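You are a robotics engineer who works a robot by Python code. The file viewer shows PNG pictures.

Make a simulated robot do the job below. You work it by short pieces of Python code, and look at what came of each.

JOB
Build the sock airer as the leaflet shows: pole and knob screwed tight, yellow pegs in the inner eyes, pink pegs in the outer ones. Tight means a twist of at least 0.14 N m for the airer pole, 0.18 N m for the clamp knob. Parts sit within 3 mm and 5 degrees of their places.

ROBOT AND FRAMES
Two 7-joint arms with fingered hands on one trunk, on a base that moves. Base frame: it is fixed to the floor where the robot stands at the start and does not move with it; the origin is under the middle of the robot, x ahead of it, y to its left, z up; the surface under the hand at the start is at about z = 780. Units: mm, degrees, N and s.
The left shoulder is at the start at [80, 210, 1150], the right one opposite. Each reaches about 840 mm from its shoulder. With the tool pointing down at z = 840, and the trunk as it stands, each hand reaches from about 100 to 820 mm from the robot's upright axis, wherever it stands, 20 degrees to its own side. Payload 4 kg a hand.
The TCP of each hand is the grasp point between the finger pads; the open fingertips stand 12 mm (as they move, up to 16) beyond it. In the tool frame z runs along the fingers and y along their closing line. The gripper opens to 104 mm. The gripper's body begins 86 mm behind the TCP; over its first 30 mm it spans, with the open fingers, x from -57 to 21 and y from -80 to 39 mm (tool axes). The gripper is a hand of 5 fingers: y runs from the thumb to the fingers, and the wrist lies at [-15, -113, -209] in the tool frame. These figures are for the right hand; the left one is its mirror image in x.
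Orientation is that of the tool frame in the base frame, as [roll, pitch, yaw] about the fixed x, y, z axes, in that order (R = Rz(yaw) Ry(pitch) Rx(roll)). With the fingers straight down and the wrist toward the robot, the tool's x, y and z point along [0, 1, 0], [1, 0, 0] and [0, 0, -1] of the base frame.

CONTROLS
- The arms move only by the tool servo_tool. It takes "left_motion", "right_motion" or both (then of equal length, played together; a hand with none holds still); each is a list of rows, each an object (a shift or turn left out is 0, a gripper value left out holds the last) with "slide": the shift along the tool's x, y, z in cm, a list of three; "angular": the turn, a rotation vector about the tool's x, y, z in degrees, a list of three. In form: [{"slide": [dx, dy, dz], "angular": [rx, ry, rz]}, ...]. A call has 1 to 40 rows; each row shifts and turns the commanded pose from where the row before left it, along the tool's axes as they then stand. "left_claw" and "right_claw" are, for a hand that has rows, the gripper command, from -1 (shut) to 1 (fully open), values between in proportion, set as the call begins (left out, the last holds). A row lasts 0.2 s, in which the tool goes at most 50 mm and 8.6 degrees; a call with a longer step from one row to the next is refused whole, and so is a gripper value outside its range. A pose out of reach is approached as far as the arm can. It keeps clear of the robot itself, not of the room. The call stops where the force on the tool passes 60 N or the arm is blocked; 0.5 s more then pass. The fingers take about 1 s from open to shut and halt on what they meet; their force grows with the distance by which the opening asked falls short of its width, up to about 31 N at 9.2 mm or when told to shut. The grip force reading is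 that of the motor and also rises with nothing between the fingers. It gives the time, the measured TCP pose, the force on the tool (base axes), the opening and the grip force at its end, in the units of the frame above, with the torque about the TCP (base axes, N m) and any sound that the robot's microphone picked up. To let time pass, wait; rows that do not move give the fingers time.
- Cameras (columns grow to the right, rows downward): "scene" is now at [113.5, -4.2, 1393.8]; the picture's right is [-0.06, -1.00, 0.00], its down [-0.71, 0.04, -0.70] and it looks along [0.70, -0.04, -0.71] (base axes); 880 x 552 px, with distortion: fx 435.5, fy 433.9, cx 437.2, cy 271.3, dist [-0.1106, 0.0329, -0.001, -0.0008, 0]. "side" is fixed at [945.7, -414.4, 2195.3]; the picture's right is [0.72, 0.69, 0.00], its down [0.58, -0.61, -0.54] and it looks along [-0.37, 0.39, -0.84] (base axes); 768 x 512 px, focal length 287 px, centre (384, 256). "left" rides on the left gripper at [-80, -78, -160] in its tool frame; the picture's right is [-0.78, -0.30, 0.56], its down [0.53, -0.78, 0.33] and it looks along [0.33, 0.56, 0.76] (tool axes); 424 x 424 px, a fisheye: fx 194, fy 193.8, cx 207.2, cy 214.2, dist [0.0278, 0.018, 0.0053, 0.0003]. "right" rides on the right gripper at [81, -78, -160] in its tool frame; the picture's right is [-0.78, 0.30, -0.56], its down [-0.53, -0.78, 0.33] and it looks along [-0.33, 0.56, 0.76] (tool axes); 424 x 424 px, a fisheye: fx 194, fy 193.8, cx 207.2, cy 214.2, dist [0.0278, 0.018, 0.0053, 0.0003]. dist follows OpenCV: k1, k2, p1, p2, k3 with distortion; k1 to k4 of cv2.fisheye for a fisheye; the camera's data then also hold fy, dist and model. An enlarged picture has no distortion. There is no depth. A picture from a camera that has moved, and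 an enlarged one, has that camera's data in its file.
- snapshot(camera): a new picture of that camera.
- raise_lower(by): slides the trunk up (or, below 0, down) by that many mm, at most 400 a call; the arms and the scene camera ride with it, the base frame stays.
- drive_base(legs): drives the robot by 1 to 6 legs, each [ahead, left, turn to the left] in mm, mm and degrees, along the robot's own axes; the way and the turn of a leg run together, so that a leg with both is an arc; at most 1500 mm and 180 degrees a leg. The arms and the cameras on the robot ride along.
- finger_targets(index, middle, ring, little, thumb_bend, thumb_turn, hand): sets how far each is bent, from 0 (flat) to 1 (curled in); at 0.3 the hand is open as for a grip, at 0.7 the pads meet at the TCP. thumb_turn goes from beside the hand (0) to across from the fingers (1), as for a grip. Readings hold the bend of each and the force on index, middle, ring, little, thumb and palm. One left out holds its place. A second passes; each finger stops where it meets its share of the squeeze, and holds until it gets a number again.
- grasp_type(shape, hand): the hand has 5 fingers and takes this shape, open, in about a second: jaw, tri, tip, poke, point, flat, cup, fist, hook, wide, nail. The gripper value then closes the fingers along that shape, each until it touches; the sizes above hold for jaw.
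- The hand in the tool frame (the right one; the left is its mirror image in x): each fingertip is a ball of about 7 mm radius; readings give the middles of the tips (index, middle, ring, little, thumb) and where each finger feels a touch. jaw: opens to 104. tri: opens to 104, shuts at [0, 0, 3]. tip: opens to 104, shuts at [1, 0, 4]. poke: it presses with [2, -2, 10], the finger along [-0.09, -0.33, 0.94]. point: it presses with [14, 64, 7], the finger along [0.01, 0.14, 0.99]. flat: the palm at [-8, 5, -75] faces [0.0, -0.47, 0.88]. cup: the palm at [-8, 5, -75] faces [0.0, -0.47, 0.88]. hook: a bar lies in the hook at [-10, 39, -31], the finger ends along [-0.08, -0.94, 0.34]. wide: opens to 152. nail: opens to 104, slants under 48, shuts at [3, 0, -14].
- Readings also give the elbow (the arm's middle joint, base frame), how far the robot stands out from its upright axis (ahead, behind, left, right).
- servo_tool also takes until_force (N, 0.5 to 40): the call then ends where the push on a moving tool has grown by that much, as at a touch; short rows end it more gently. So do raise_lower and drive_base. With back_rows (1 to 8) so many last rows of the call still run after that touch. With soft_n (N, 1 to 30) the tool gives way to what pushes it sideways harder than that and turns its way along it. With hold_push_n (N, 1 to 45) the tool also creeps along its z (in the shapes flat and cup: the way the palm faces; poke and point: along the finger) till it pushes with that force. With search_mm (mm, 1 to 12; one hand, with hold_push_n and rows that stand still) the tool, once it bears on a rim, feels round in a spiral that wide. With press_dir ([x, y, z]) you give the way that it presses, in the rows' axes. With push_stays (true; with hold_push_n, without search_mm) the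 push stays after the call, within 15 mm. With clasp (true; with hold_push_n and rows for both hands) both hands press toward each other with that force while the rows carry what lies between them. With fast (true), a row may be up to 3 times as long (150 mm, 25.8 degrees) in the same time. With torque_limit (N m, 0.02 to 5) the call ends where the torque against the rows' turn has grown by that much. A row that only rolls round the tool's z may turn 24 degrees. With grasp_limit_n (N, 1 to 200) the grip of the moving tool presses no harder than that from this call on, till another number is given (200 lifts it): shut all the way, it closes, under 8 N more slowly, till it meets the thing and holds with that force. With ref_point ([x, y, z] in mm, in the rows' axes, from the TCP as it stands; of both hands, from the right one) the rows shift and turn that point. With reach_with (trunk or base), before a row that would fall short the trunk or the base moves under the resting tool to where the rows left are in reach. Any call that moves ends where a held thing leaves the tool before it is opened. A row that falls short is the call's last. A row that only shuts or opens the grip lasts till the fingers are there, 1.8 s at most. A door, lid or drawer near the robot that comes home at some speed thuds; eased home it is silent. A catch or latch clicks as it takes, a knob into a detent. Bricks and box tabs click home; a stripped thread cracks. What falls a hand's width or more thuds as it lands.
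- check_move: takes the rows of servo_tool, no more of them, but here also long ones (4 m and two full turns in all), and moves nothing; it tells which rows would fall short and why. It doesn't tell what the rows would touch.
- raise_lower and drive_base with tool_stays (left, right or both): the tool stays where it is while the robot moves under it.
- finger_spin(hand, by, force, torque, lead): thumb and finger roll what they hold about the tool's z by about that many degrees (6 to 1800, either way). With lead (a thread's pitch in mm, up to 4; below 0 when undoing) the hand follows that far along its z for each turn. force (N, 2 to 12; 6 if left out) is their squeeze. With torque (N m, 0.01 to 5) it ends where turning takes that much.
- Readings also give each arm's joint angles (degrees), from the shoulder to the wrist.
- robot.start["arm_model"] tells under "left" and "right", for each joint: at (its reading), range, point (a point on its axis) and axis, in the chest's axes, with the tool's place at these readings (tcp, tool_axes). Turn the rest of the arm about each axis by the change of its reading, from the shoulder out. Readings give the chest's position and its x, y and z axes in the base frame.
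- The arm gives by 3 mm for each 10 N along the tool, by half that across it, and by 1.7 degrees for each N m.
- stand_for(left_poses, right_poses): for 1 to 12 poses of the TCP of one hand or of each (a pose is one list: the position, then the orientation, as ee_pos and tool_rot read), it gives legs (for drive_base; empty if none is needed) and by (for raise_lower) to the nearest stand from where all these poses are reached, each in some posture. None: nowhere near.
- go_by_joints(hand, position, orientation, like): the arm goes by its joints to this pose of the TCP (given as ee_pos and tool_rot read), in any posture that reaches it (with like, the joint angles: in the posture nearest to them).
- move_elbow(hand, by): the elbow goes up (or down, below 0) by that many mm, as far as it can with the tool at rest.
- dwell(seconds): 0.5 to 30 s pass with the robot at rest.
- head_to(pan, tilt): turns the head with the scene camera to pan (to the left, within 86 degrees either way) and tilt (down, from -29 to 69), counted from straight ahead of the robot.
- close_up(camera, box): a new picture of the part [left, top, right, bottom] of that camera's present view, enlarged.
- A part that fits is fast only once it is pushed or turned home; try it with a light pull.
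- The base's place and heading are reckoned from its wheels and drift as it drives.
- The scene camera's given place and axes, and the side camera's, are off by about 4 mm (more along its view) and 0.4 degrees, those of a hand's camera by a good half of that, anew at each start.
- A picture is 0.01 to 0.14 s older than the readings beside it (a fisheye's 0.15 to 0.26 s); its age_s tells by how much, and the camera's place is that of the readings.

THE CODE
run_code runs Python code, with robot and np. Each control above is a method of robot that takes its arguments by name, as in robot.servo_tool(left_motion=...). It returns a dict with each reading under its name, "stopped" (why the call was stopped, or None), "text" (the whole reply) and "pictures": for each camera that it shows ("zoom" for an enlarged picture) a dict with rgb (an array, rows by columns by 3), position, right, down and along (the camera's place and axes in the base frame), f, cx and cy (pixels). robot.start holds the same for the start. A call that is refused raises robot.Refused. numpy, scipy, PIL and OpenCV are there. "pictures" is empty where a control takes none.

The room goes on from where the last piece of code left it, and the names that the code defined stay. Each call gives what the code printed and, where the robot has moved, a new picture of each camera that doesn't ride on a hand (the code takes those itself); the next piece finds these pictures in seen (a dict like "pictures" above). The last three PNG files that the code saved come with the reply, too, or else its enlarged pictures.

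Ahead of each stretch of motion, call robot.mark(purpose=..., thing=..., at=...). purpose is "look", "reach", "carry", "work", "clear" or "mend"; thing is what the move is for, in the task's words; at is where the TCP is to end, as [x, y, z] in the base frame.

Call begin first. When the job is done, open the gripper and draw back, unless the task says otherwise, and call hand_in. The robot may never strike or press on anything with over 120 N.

Request:
begin()

```text
The code runs in /workdir/runs/start0.
t: 0.0
left_ee_pos: [476.8, 241.0, 1037.8]
left_tool_rot: [-179.9, 0.1, 90.0]
left_contact_force: [0.1, 0.0, 1.3]
left_wrist_torque: [0.01, -0.02, -0.01]
left_opening: 103.6
left_grasp_force: 0.1
left_shape: jaw
left_bend: [0.3, 0.3, 0.3, 0.3, 0.3, 0.97]
left_finger forces: [0.1, 0.1, 0.1, 0.0, 0.0, 0.1]
left_fingertips: [[-5.9, 58.3, 2.6], [11.0, 58.7, 3.6], [27.6, 61.0, 0.3], [42.6, 56.8, -19.2], [0.4, -58.9, 2.6]]
left_joint angles: [41.8, 62.5, -37.9, 112.0, 43.6, -115.2, 27.7]
left_elbow: [266.6, 392.0, 997.3]
right_ee_pos: [544.2, -131.7, 1098.7]
right_tool_rot: [-179.9, 0.0, 90.0]
right_contact_force: [0.2, 0.0, 1.0]
right_wrist_torque: [0.01, -0.02, -0.01]
right_opening: 104.0
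right_grasp_force: 0.1
right_shape: jaw
right_bend: [0.3, 0.3, 0.3, 0.3, 0.3, 0.97]
right_finger forces: [0.0, 0.1, 0.0, 0.0, 0.0, 0.0]
right_fingertips: [[6.0, 57.8, 2.7], [-10.1, 58.4, 3.9], [-27.4, 58.9, -0.7], [-43.3, 56.8, -19.6], [-0.4, -59.3, 1.4]]
right_joint angles: [-31.3, 72.7, 27.2, 92.2, -38.0, -115.2, -17.5]
right_elbow: [316.2, -55.8, 1043.6]
trunk travel left (down, up): [-525.0, 315.0]
robot x, y, heading: [-2.2, -0.8, -0.3]
stands out: [620.0, 270.0, 466.0, 298.0]
chest position: [1.5, -0.7, 1152.0]
chest axes: [[1.0, 0.0, -0.0014], [0.0, 1.0, -0.0005], [0.0014, 0.0005, 1.0]]
head pan, tilt: [-3.4, 45.5]
at 0 s; pictures: scene, side
```

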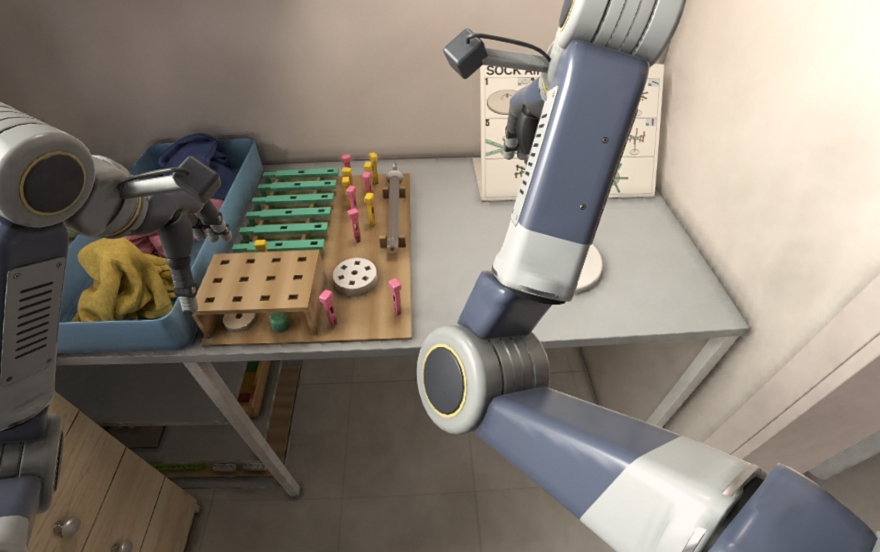

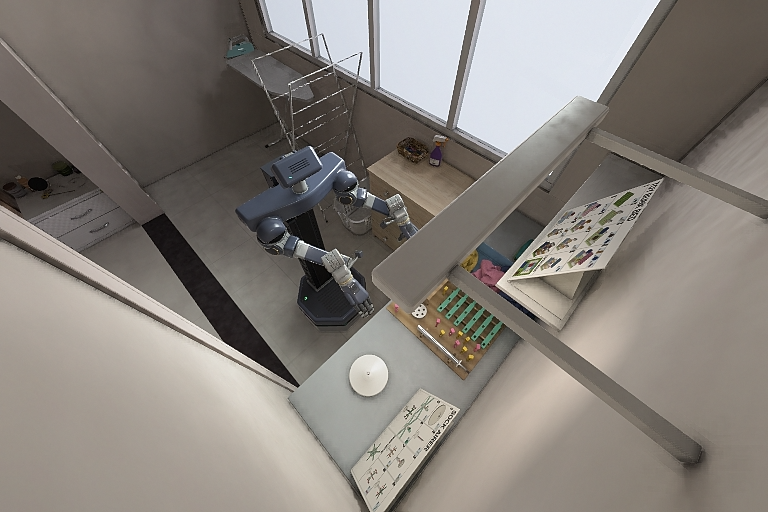

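```python
import os
from PIL import Image
print(robot.start.keys())
print(robot.start['arm_model'])
def save(p,name,scale=1):
    im=Image.fromarray(p['rgb'])
    if scale!=1: im=im.resize((int(im.width*scale),int(im.height*scale)),Image.LANCZOS)
    im.save(name)
z1=robot.close_up(camera='side',box=[345,380,475,512])['pictures']['zoom']
print({k:v for k,v in z1.items() if k!='rgb'},z1['rgb'].shape)
save(z1,'a.png')
z2=robot.close_up(camera='scene',box=[180,140,430,350])['pictures']['zoom']
save(z2,'b.png')
r=robot.snapshot(camera='right')['pictures']
print(r.keys())
save(r['right'],'c.png',2)
```

```text
dict_keys(['stopped', 'text', 't', 'left_ee_pos', 'left_tool_rot', 'left_contact_force', 'left_wrist_torque', 'left_opening', 'left_grasp_force', 'left_shape', 'left_bend', 'left_finger forces', 'left_fingertips', 'left_joint angles', 'left_elbow', 'right_ee_pos', 'right_tool_rot', 'right_contact_force', 'right_wrist_torque', 'right_opening', 'right_grasp_force', 'right_shape', 'right_bend', 'right_finger forces', 'right_fingertips', 'right_joint angles', 'right_elbow', 'trunk travel left (down, up)', 'robot x, y, heading', 'stands out', 'chest position', 'chest axes', 'head pan, tilt', 'pictures', 'arm_model'])
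{'left': {'at': [41.78, 62.46, -37.9, 112.01, 43.57, -115.17, 27.71], 'range': [[-107.0, 107.0], [-66.0, 124.0], [-147.0, 147.0], [2.0, 147.0], [-164.0, 164.0], [-115.0, 115.0], [-172.0, 172.0]], 'point': [[78.3, 209.4, 68.7], [78.4, 209.5, -1.3], [138.0, 262.7, -42.9], [263.4, 391.1, -153.7], [282.7, 341.3, -71.5], [360.8, 255.4, 96.3], [403.0, 255.4, 40.5]], 'axis': [[-0.0014, -0.0005, 1.0], [0.6663, -0.7457, 0.0006], [-0.6619, -0.591, 0.4612], [0.3147, -0.7774, -0.5446], [-0.3828, 0.4211, -0.8223], [-0.3707, -0.8853, -0.2808], [-0.6031, -0.0005, 0.7976]], 'slides': [False, False, False, False, False, False, False], 'tcp': [474.6, 240.5, -112.8], 'tool_axes': [[-0.0002, 1.0, 0.0004], [1.0, 0.0002, 0.0017], [0.0017, 0.0004, -1.0]]}, 'right': {'at': [-31.34, 72.68, 27.24, 92.16, -38.0, -115.19, -17.47], 'range': [[-107.0, 107.0], [-66.0, 124.0], [-147.0, 147.0], [2.0, 147.0], [-164.0, 164.0], [-115.0, 115.0], [-172.0, 172.0]], 'point': [[78.3, -210.6, 68.5], [78.4, -210.5, -1.5], [151.8, -165.8, -28.2], [313.9, -56.5, -107.4], [338.7, -92.3, -19.6], [426.8, -147.9, 155.8], [469.0, -147.8, 100.0]], 'axis': [[0.0014, 0.0005, -1.0], [0.52, -0.8541, 0.0003], [0.8158, 0.4966, -0.2964], [0.3466, -0.8301, -0.4368], [0.4318, -0.2722, 0.8599], [-0.2395, -0.9537, -0.1816], [0.6031, 0.0004, -0.7976]], 'slides': [False, False, False, False, False, False, False], 'tcp': [540.6, -132.8, -53.2], 'tool_axes': [[0.0, 1.0, 0.0006], [1.0, 0.0, 0.0016], [0.0016, 0.0006, -1.0]]}}
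{'position': array([ 945.7, -414.4, 2195.3]), 'right': array([0.7196, 0.6944, 0.    ]), 'down': array([ 0.585 , -0.6062, -0.5387]), 'along': array([-0.3741,  0.3877, -0.8425]), 'f': 1112.8, 'cx': 283.2, 'cy': -481.0, 'age_s': 0.023} (512, 768, 3)
dict_keys(['right'])
at 0 s; pictures: a.png, b.png, c.png
```

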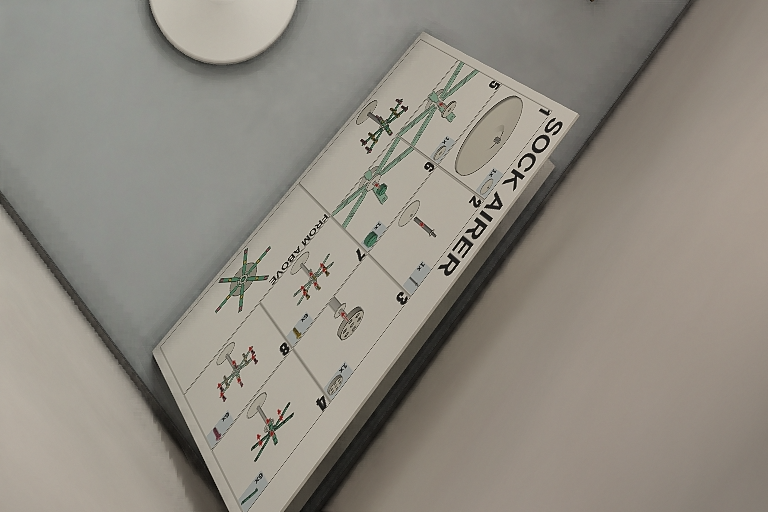

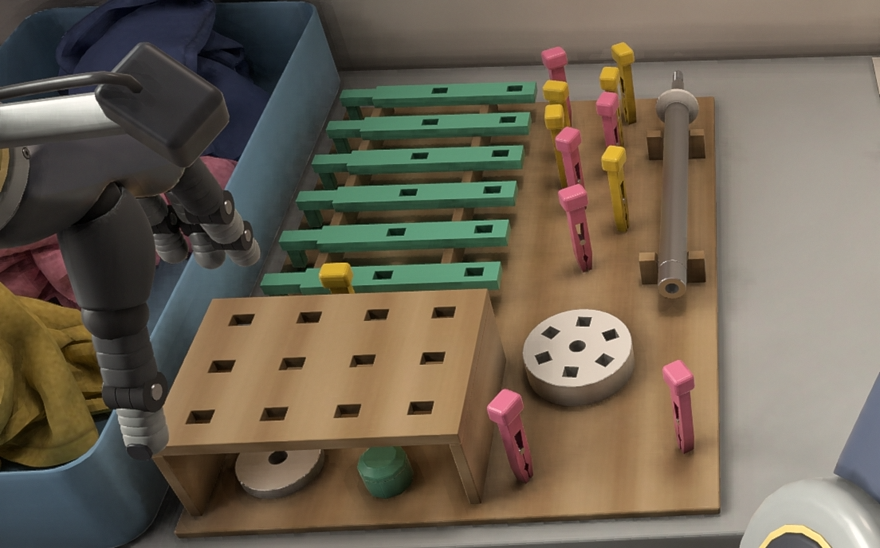

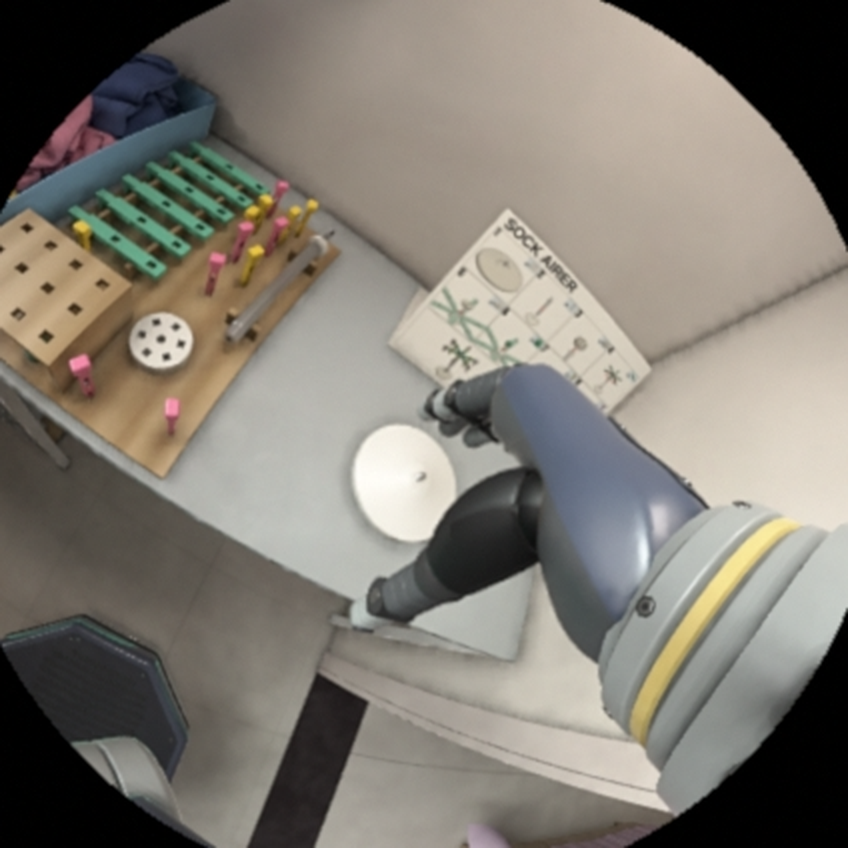

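```python
import cv2
def ray(p,u,v):
    d=p['along']+p['right']*(u-p['cx'])/p['f']+p['down']*(v-p['cy'])/p.get('fy',p['f'])
    return d/np.linalg.norm(d)
def proj(p,P):
    d=np.asarray(P,float)-p['position']
    z=d@p['along']
    return np.array([p['cx']+p['f']*(d@p['right'])/z, p['cy']+p.get('fy',p['f'])*(d@p['down'])/z]).T
def onz(p,u,v,z):
    d=ray(p,u,v); t=(z-p['position'][2])/d[2]; return p['position']+t*d
za=robot.close_up(camera='side',box=[345,385,473,470])['pictures']['zoom']
zb=robot.close_up(camera='side',box=[340,427,468,512])['pictures']['zoom']
print(za['f'],zb['f'])
# homography from z1 corners
def toP(pa,pb,uv):
    d=ray(pa,*uv); return proj(pb,pa['position']+d*1000)
src=[(578,115),(None),(153,352),(422,32)]
# leaflet corners: TL(578,115), BL(422,32), BR(153,352), TR approx
TR=(262,560)
def rect(z,W=1600,H=1100):
    s=np.float32([toP(z1,z,c) for c in [(578,115),TR,(153,352),(422,32)]])
    d=np.float32([(0,0),(W,0),(W,H),(0,H)])
    M=cv2.getPerspectiveTransform(s,d)
    return cv2.warpPerspective(z['rgb'],M,(W,H),flags=cv2.INTER_CUBIC)
Image.fromarray(rect(za)).save('a.png'); Image.fromarray(rect(zb)).save('b.png')
```

```text
1721.4 1721.4
at 0 s; pictures: a.png, b.png
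```

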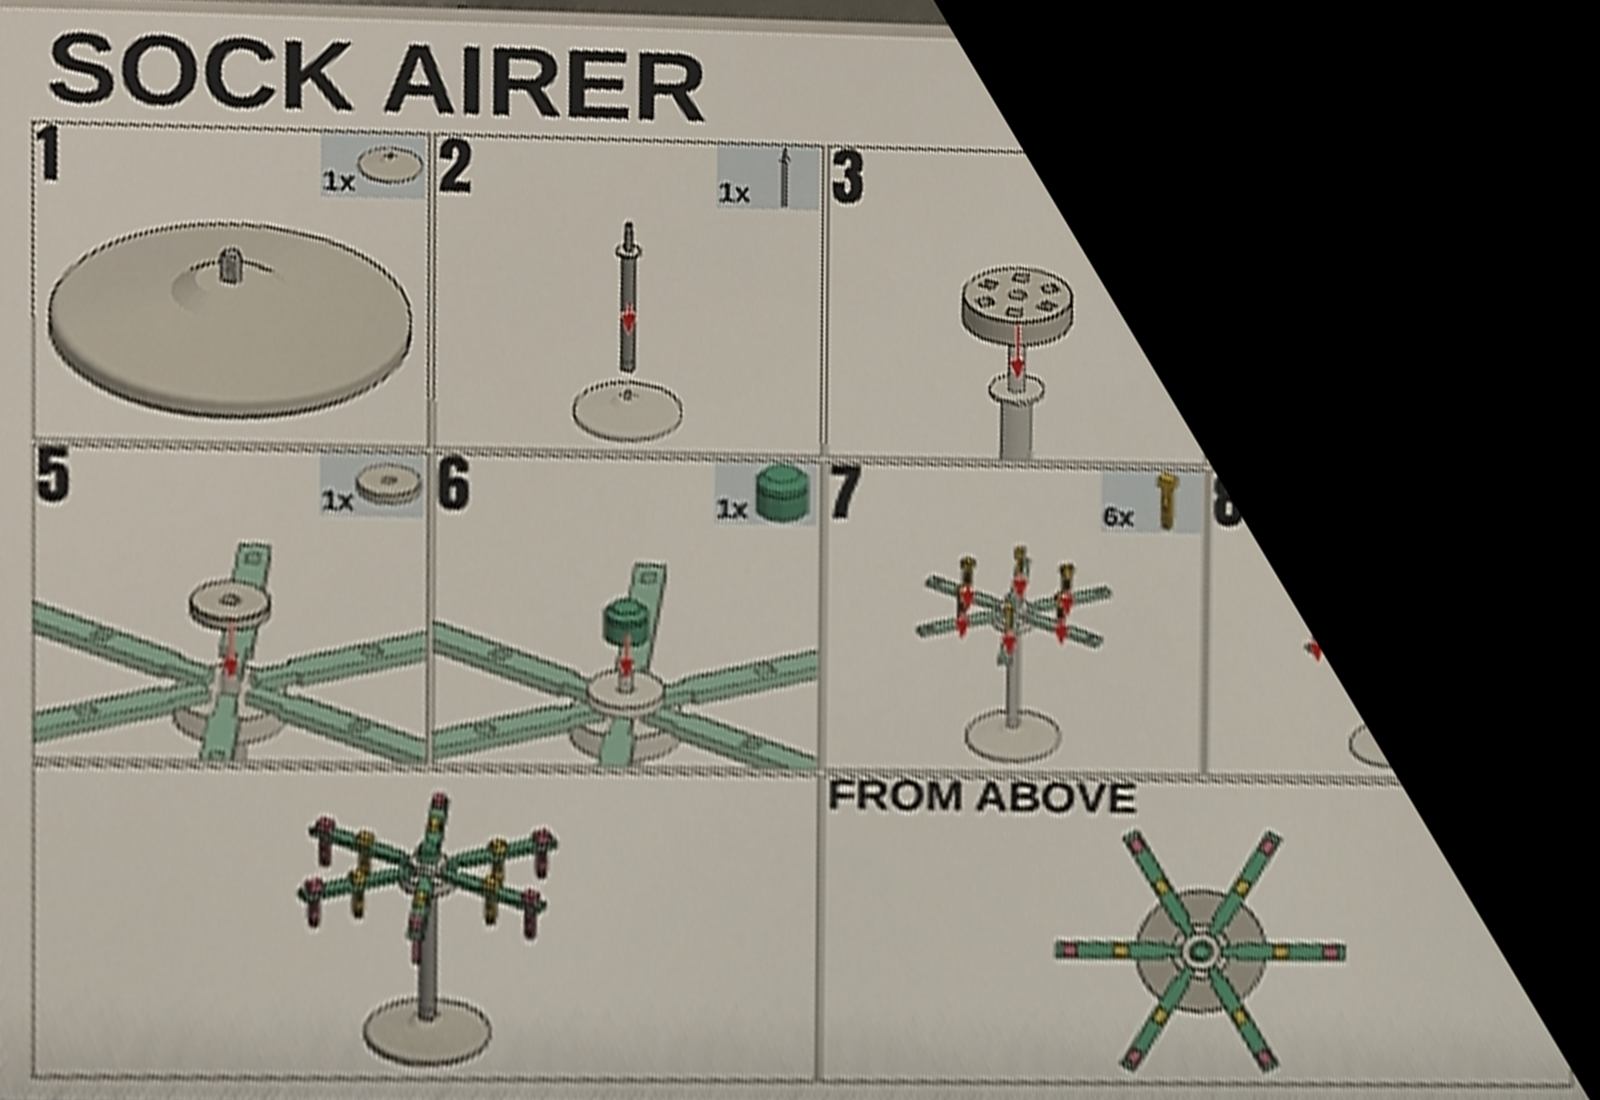

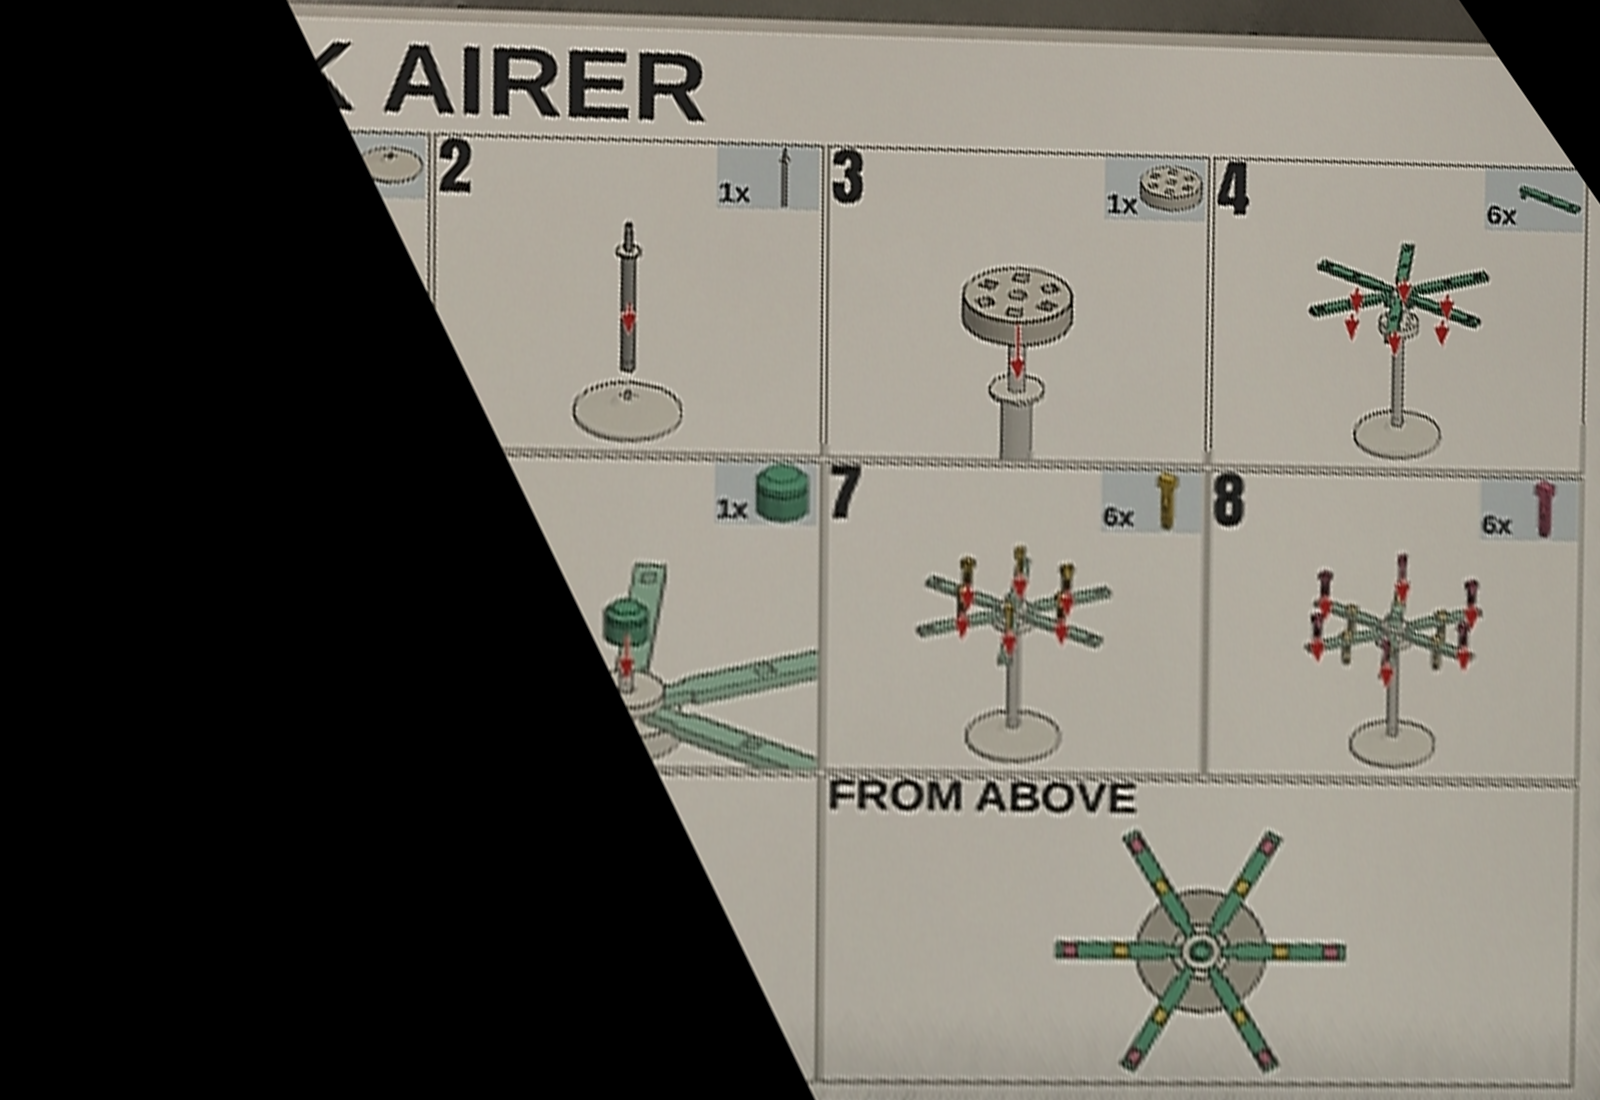

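```python
def cu(cam,box):
    return robot.close_up(camera=cam,box=box)['pictures']['zoom']
s1=cu('scene',[185,250,345,350]); save(s1,'a.png',1.5)
s2=cu('scene',[290,145,440,260]); save(s2,'b.png',1.5)
s3=cu('side',[385,280,513,385]); save(s3,'c.png',2)
for s in (s1,s2,s3): print(s['f'],s['cx'],s['cy'],s['rgb'].shape)
```

```text
2261.5 1360.6 117.6 (548, 880, 3)
2025.7 782.6 601.2 (548, 880, 3)
1399.0 67.0 -117.0 (512, 768, 3)
at 0 s; pictures: a.png, b.png, c.png
```

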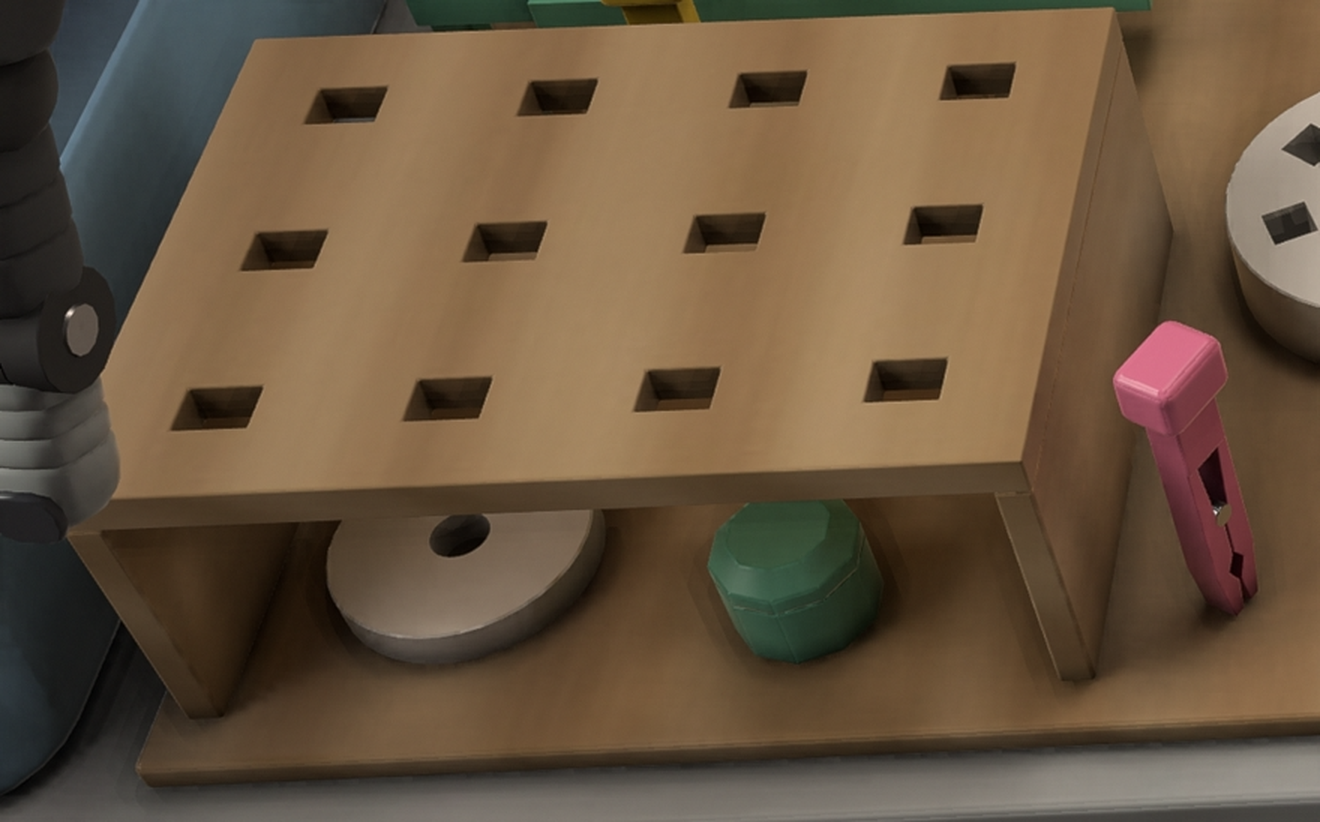

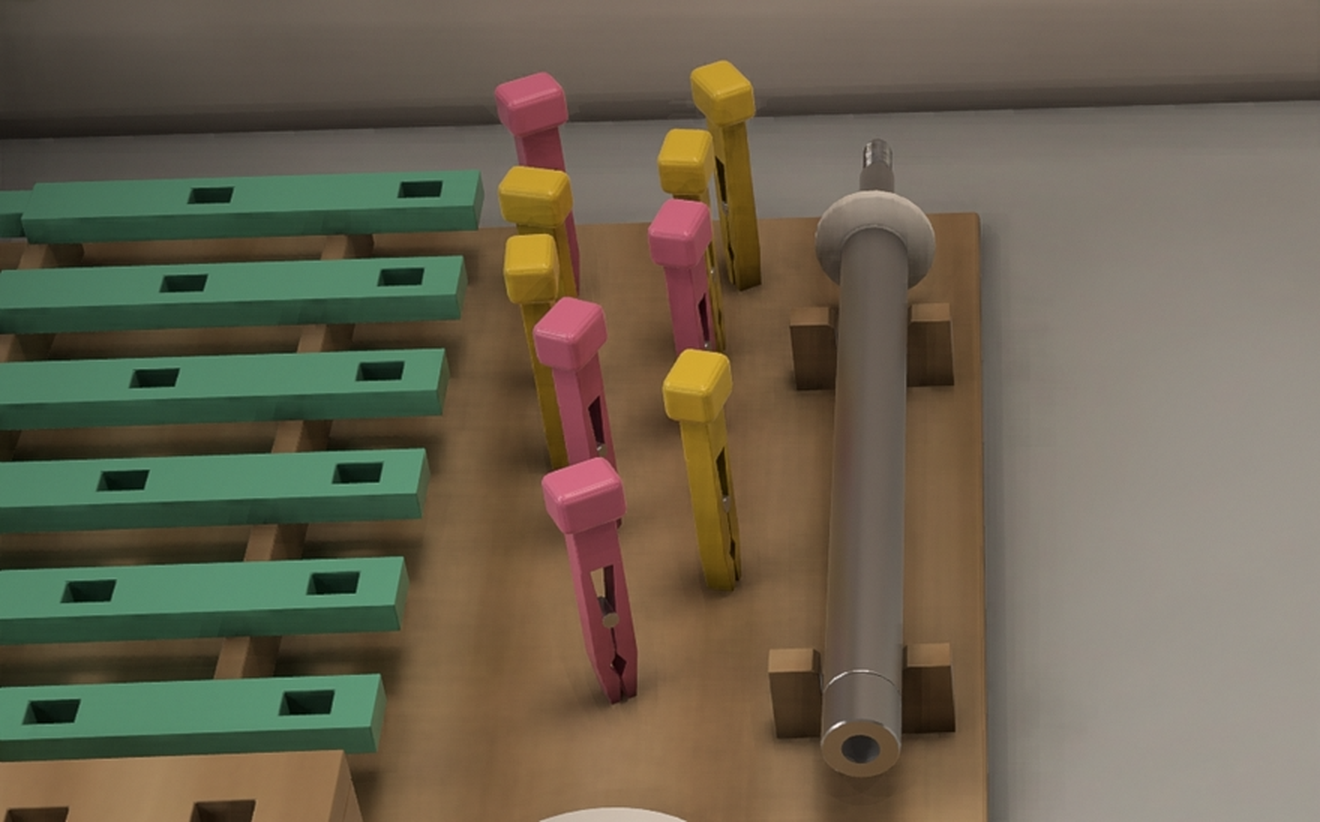

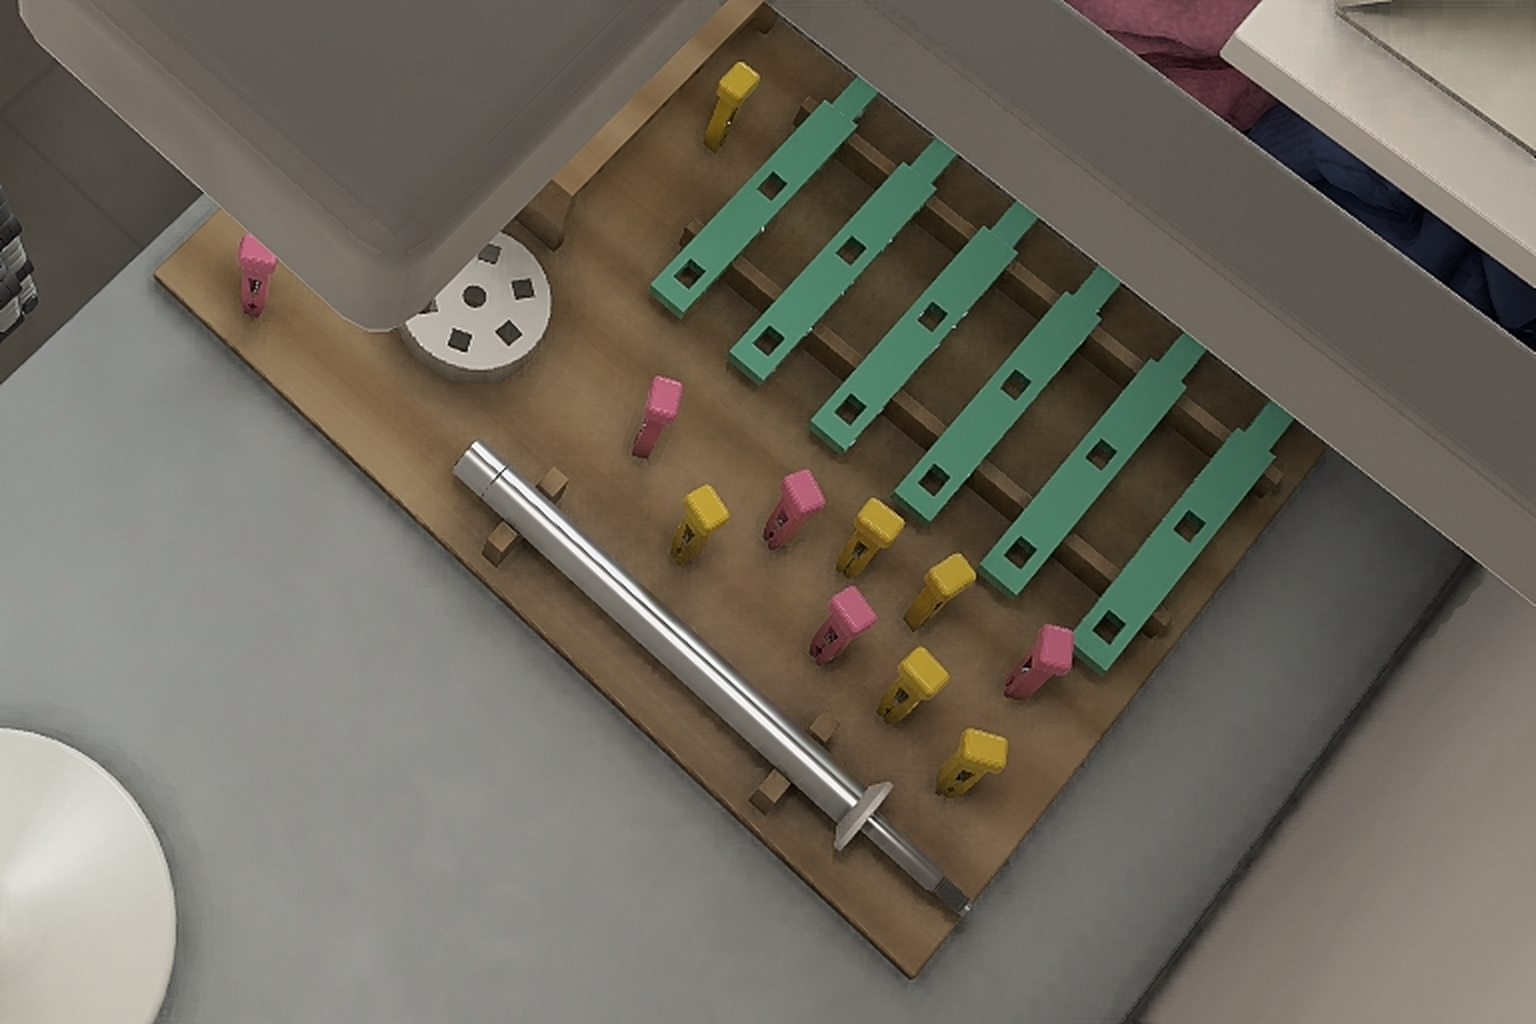

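```python
L0=robot.snapshot(camera='left')['pictures']['left']
print({k:v for k,v in L0.items() if k!='rgb'})
save(L0,'a.png',2)
s4=cu('scene',[225,155,375,265]); save(s4,'b.png',1.5)
s5=cu('side',[305,335,433,420]); save(s5,'c.png',1.5)
print({k:v for k,v in robot.start['pictures']['scene'].items() if k!='rgb'})
```

```text
{'position': array([ 398.2,  162.1, 1197.5]), 'right': array([-0.2961, -0.7763, -0.5567]), 'down': array([-0.7776,  0.5343, -0.3314]), 'along': array([ 0.5546,  0.3347, -0.7618]), 'f': 194.0, 'cx': 207.2, 'cy': 214.2, 'fy': 193.8, 'dist': array([0.0278, 0.018 , 0.0053, 0.0003]), 'model': 'fisheye', 'age_s': 0.22}
{'position': array([ 113.5,   -4.2, 1393.8]), 'right': array([-5.910e-02, -9.983e-01,  5.000e-04]), 'down': array([-0.7134,  0.0419, -0.6995]), 'along': array([ 0.6983, -0.0417, -0.7146]), 'f': 435.5, 'cx': 437.2, 'cy': 271.3, 'fy': 433.9, 'dist': array([-0.1106,  0.0329, -0.001 , -0.0008,  0.    ]), 'model': 'radial', 'age_s': 0.027}
at 0 s; pictures: a.png, b.png, c.png
```

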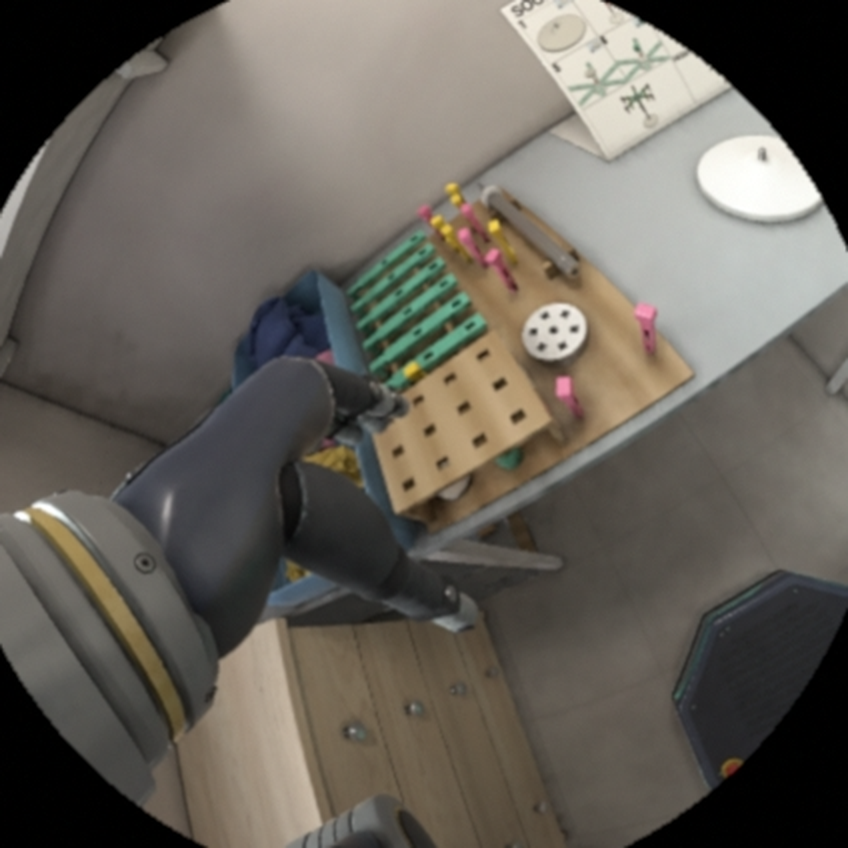

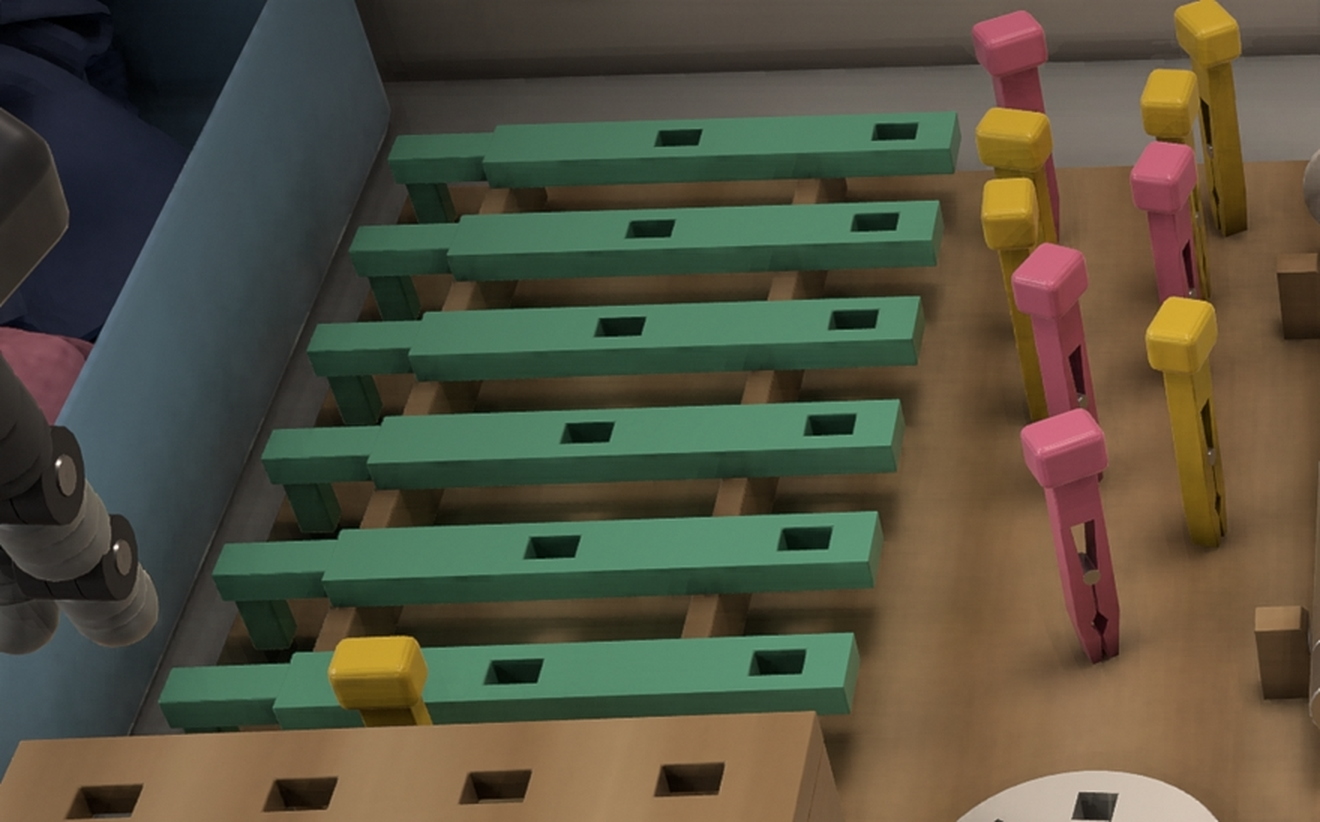

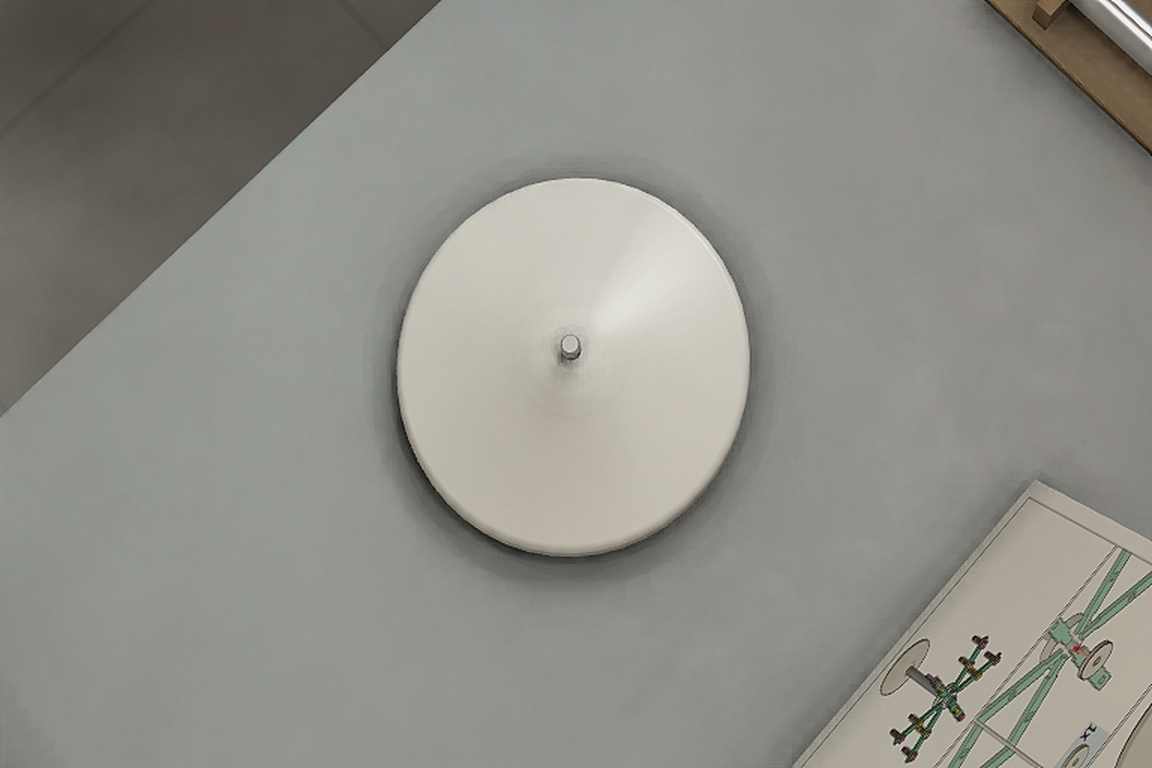

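```python
np.set_printoptions(precision=1,suppress=True,linewidth=160)
def U(u,v,k): return ((u+.5)/k-.5,(v+.5)/k-.5)
def ray(p,u,v):
    m=p.get('model')
    x=(u-p['cx'])/p['f']; y=(v-p['cy'])/p.get('fy',p['f'])
    if m=='fisheye':
        rd=np.hypot(x,y); th=rd; k=p['dist']
        for _ in range(20):
            th=rd/(1+k[0]*th**2+k[1]*th**4+k[2]*th**6+k[3]*th**8)
        d=np.cos(th)*p['along']+np.sin(th)*(x*p['right']+y*p['down'])/max(rd,1e-9)
        return d/np.linalg.norm(d)
    if m=='radial':
        q=cv2.undistortPoints(np.array([[[x,y]]],float),np.eye(3),np.array(p['dist'],float))[0,0]; x,y=q
    d=p['along']+p['right']*x+p['down']*y
    return d/np.linalg.norm(d)
def proj(p,P):
    d=np.atleast_2d(np.asarray(P,float))-p['position']
    X=d@p['right'];Y=d@p['down'];Z=d@p['along']; m=p.get('model')
    if m=='fisheye':
        r=np.hypot(X,Y); th=np.arctan2(r,Z); k=p['dist']; td=th*(1+k[0]*th**2+k[1]*th**4+k[2]*th**6+k[3]*th**8)
        x=td*X/np.maximum(r,1e-9); y=td*Y/np.maximum(r,1e-9)
    else:
        x=X/Z;y=Y/Z
        if m=='radial':
            k1,k2,p1,p2,k3=p['dist']; r2=x*x+y*y; c=1+k1*r2+k2*r2*r2+k3*r2**3
            x,y=x*c+2*p1*x*y+p2*(r2+2*x*x), y*c+p1*(r2+2*y*y)+2*p2*x*y
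    o=np.stack([p['cx']+p['f']*x,p['cy']+p.get('fy',p['f'])*y],1)
    return o[0] if np.ndim(P)==1 else o
def tri(*obs):
    A=np.zeros((3,3));b=np.zeros(3);R=[]
    for p,uv in obs:
        d=ray(p,*uv); M=np.eye(3)-np.outer(d,d); A+=M; b+=M@p['position']; R.append((M,p['position']))
    X=np.linalg.solve(A,b)
    return X,[round(float(np.linalg.norm(M@(X-o))),1) for M,o in R]
e4=[(514,671),(778,662),(553,546),(805,538),(587,432),(830,424),(620,326),(853,319),(650,228),(875,221),(678,137),(895,131)]
e3=[(771,185),(689,273),(851,250),(768,340),(932,316),(850,409),(1015,383),(934,479),(1101,453),(1020,552),(1189,524),(1108,626)]
for a,b in zip(e4,e3): print(tri((s4,U(*a,1.5)),(s3,U(*b,2))))
print('pegs')
pg2=[(583,480),(570,317),(697,371),(531,252),(536,182),(680,219),(686,146),(531,90),(722,79)]
pg3=[(666,393),(804,488),(709,504),(882,518),(954,571),(854,606),(926,668),(1057,645),(987,746)]
for a,b in zip(pg2,pg3): print(tri((s2,U(*a,1.5)),(s3,U(*b,2))))
print(tri((s4,U(377,655,1.5)),(s3,U(741,77,2))))
print('board corner',tri((s2,U(977,213,1.5)),(s3,U(914,975,2))))
print('pole end',tri((s2,U(860,748,1.5)),(s3,U(465,457,2))), tri((s2,U(877,145,1.5)),(s3,U(966,908,2))))
print('hub',tri((z2,(577,346)),(s3,U(475,296,2))))
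```

```text
(array([762.7, 267.2, 822.5]), [4.4, 4.4])
(array([762.3, 196.9, 822.6]), [4.0, 4.0])
(array([815.3, 266.6, 822.5]), [4.4, 4.4])
(array([814.3, 196.2, 822.9]), [4.3, 4.3])
(array([867.3, 266.3, 822.5]), [4.7, 4.7])
(array([866.6, 195.7, 822.9]), [4.5, 4.5])
(array([918.9, 265.5, 823.1]), [4.7, 4.7])
(array([918.6, 195.3, 823.1]), [4.5, 4.5])
(array([971.1, 265.1, 823.1]), [4.8, 4.8])
(array([970.6, 194.5, 823.3]), [4.7, 4.7])
(array([1022.9,  264.5,  823.4]), [4.8, 4.8])
(array([1022.2,  193.9,  823.5]), [4.8, 4.8])
pegs
(array([799.3, 117.5, 868.9]), [3.0, 3.0])
(array([877. , 126.5, 869.7]), [3.6, 3.6])
(array([848.8,  88.1, 869. ]), [3.2, 3.2])
(array([912.7, 141. , 869.1]), [3.8, 3.8])
(array([952.4, 143.5, 868.9]), [3.3, 3.3])
(array([928.2,  96.9, 869.3]), [3.5, 3.5])
(array([969.5,  97. , 869.4]), [3.8, 3.8])
(array([1007.5,  149.1,  868.7]), [4.1, 4.1])
(array([1010.4,   87.5,  869. ]), [3.8, 3.8])
(array([720. , 282.2, 867.6]), [3.2, 3.2])
board corner (array([1049.8,    7. ,  789.7]), [3.8, 3.8])
pole end (array([741.6,  42.4, 816. ]), [4.0, 4.0]) (array([1048.1,   39.7,  819.2]), [4.7, 4.7])
hub (array([688.1, 113.4, 810.3]), [3.4, 3.4])
at 0 s; pictures: none, as the robot has not moved
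```

```python
l1=cu('left',[185,150,325,270]); save(l1,'a.png',3)
l2=cu('left',[170,80,310,200]); save(l2,'b.png',3)
r1=cu('right',[20,60,180,220]); save(r1,'c.png',3)
np.set_printoptions(precision=3)
for s in (l1,l2,r1): print({k:v for k,v in s.items() if k!='rgb'},s['rgb'].shape)
np.set_printoptions(precision=1)
```

```text
{'position': array([ 398.2,  162.1, 1197.5]), 'right': array([-0.296, -0.776, -0.557]), 'down': array([-0.778,  0.534, -0.331]), 'along': array([ 0.555,  0.335, -0.762]), 'f': 512.0, 'cx': 60.5, 'cy': 225.5, 'age_s': 0.22} (424, 424, 3)
{'position': array([ 398.2,  162.1, 1197.5]), 'right': array([-0.296, -0.776, -0.557]), 'down': array([-0.778,  0.534, -0.331]), 'along': array([ 0.555,  0.335, -0.762]), 'f': 464.6, 'cx': 105.3, 'cy': 437.0, 'age_s': 0.22} (424, 424, 3)
{'position': array([ 466.2,  -51.1, 1258.4]), 'right': array([ 0.297, -0.776,  0.556]), 'down': array([-0.777, -0.535, -0.332]), 'along': array([ 0.555, -0.334, -0.762]), 'f': 194.0, 'cx': 415.8, 'cy': 415.8, 'age_s': 0.229} (424, 424, 3)
at 0 s; pictures: a.png, b.png, c.png
```

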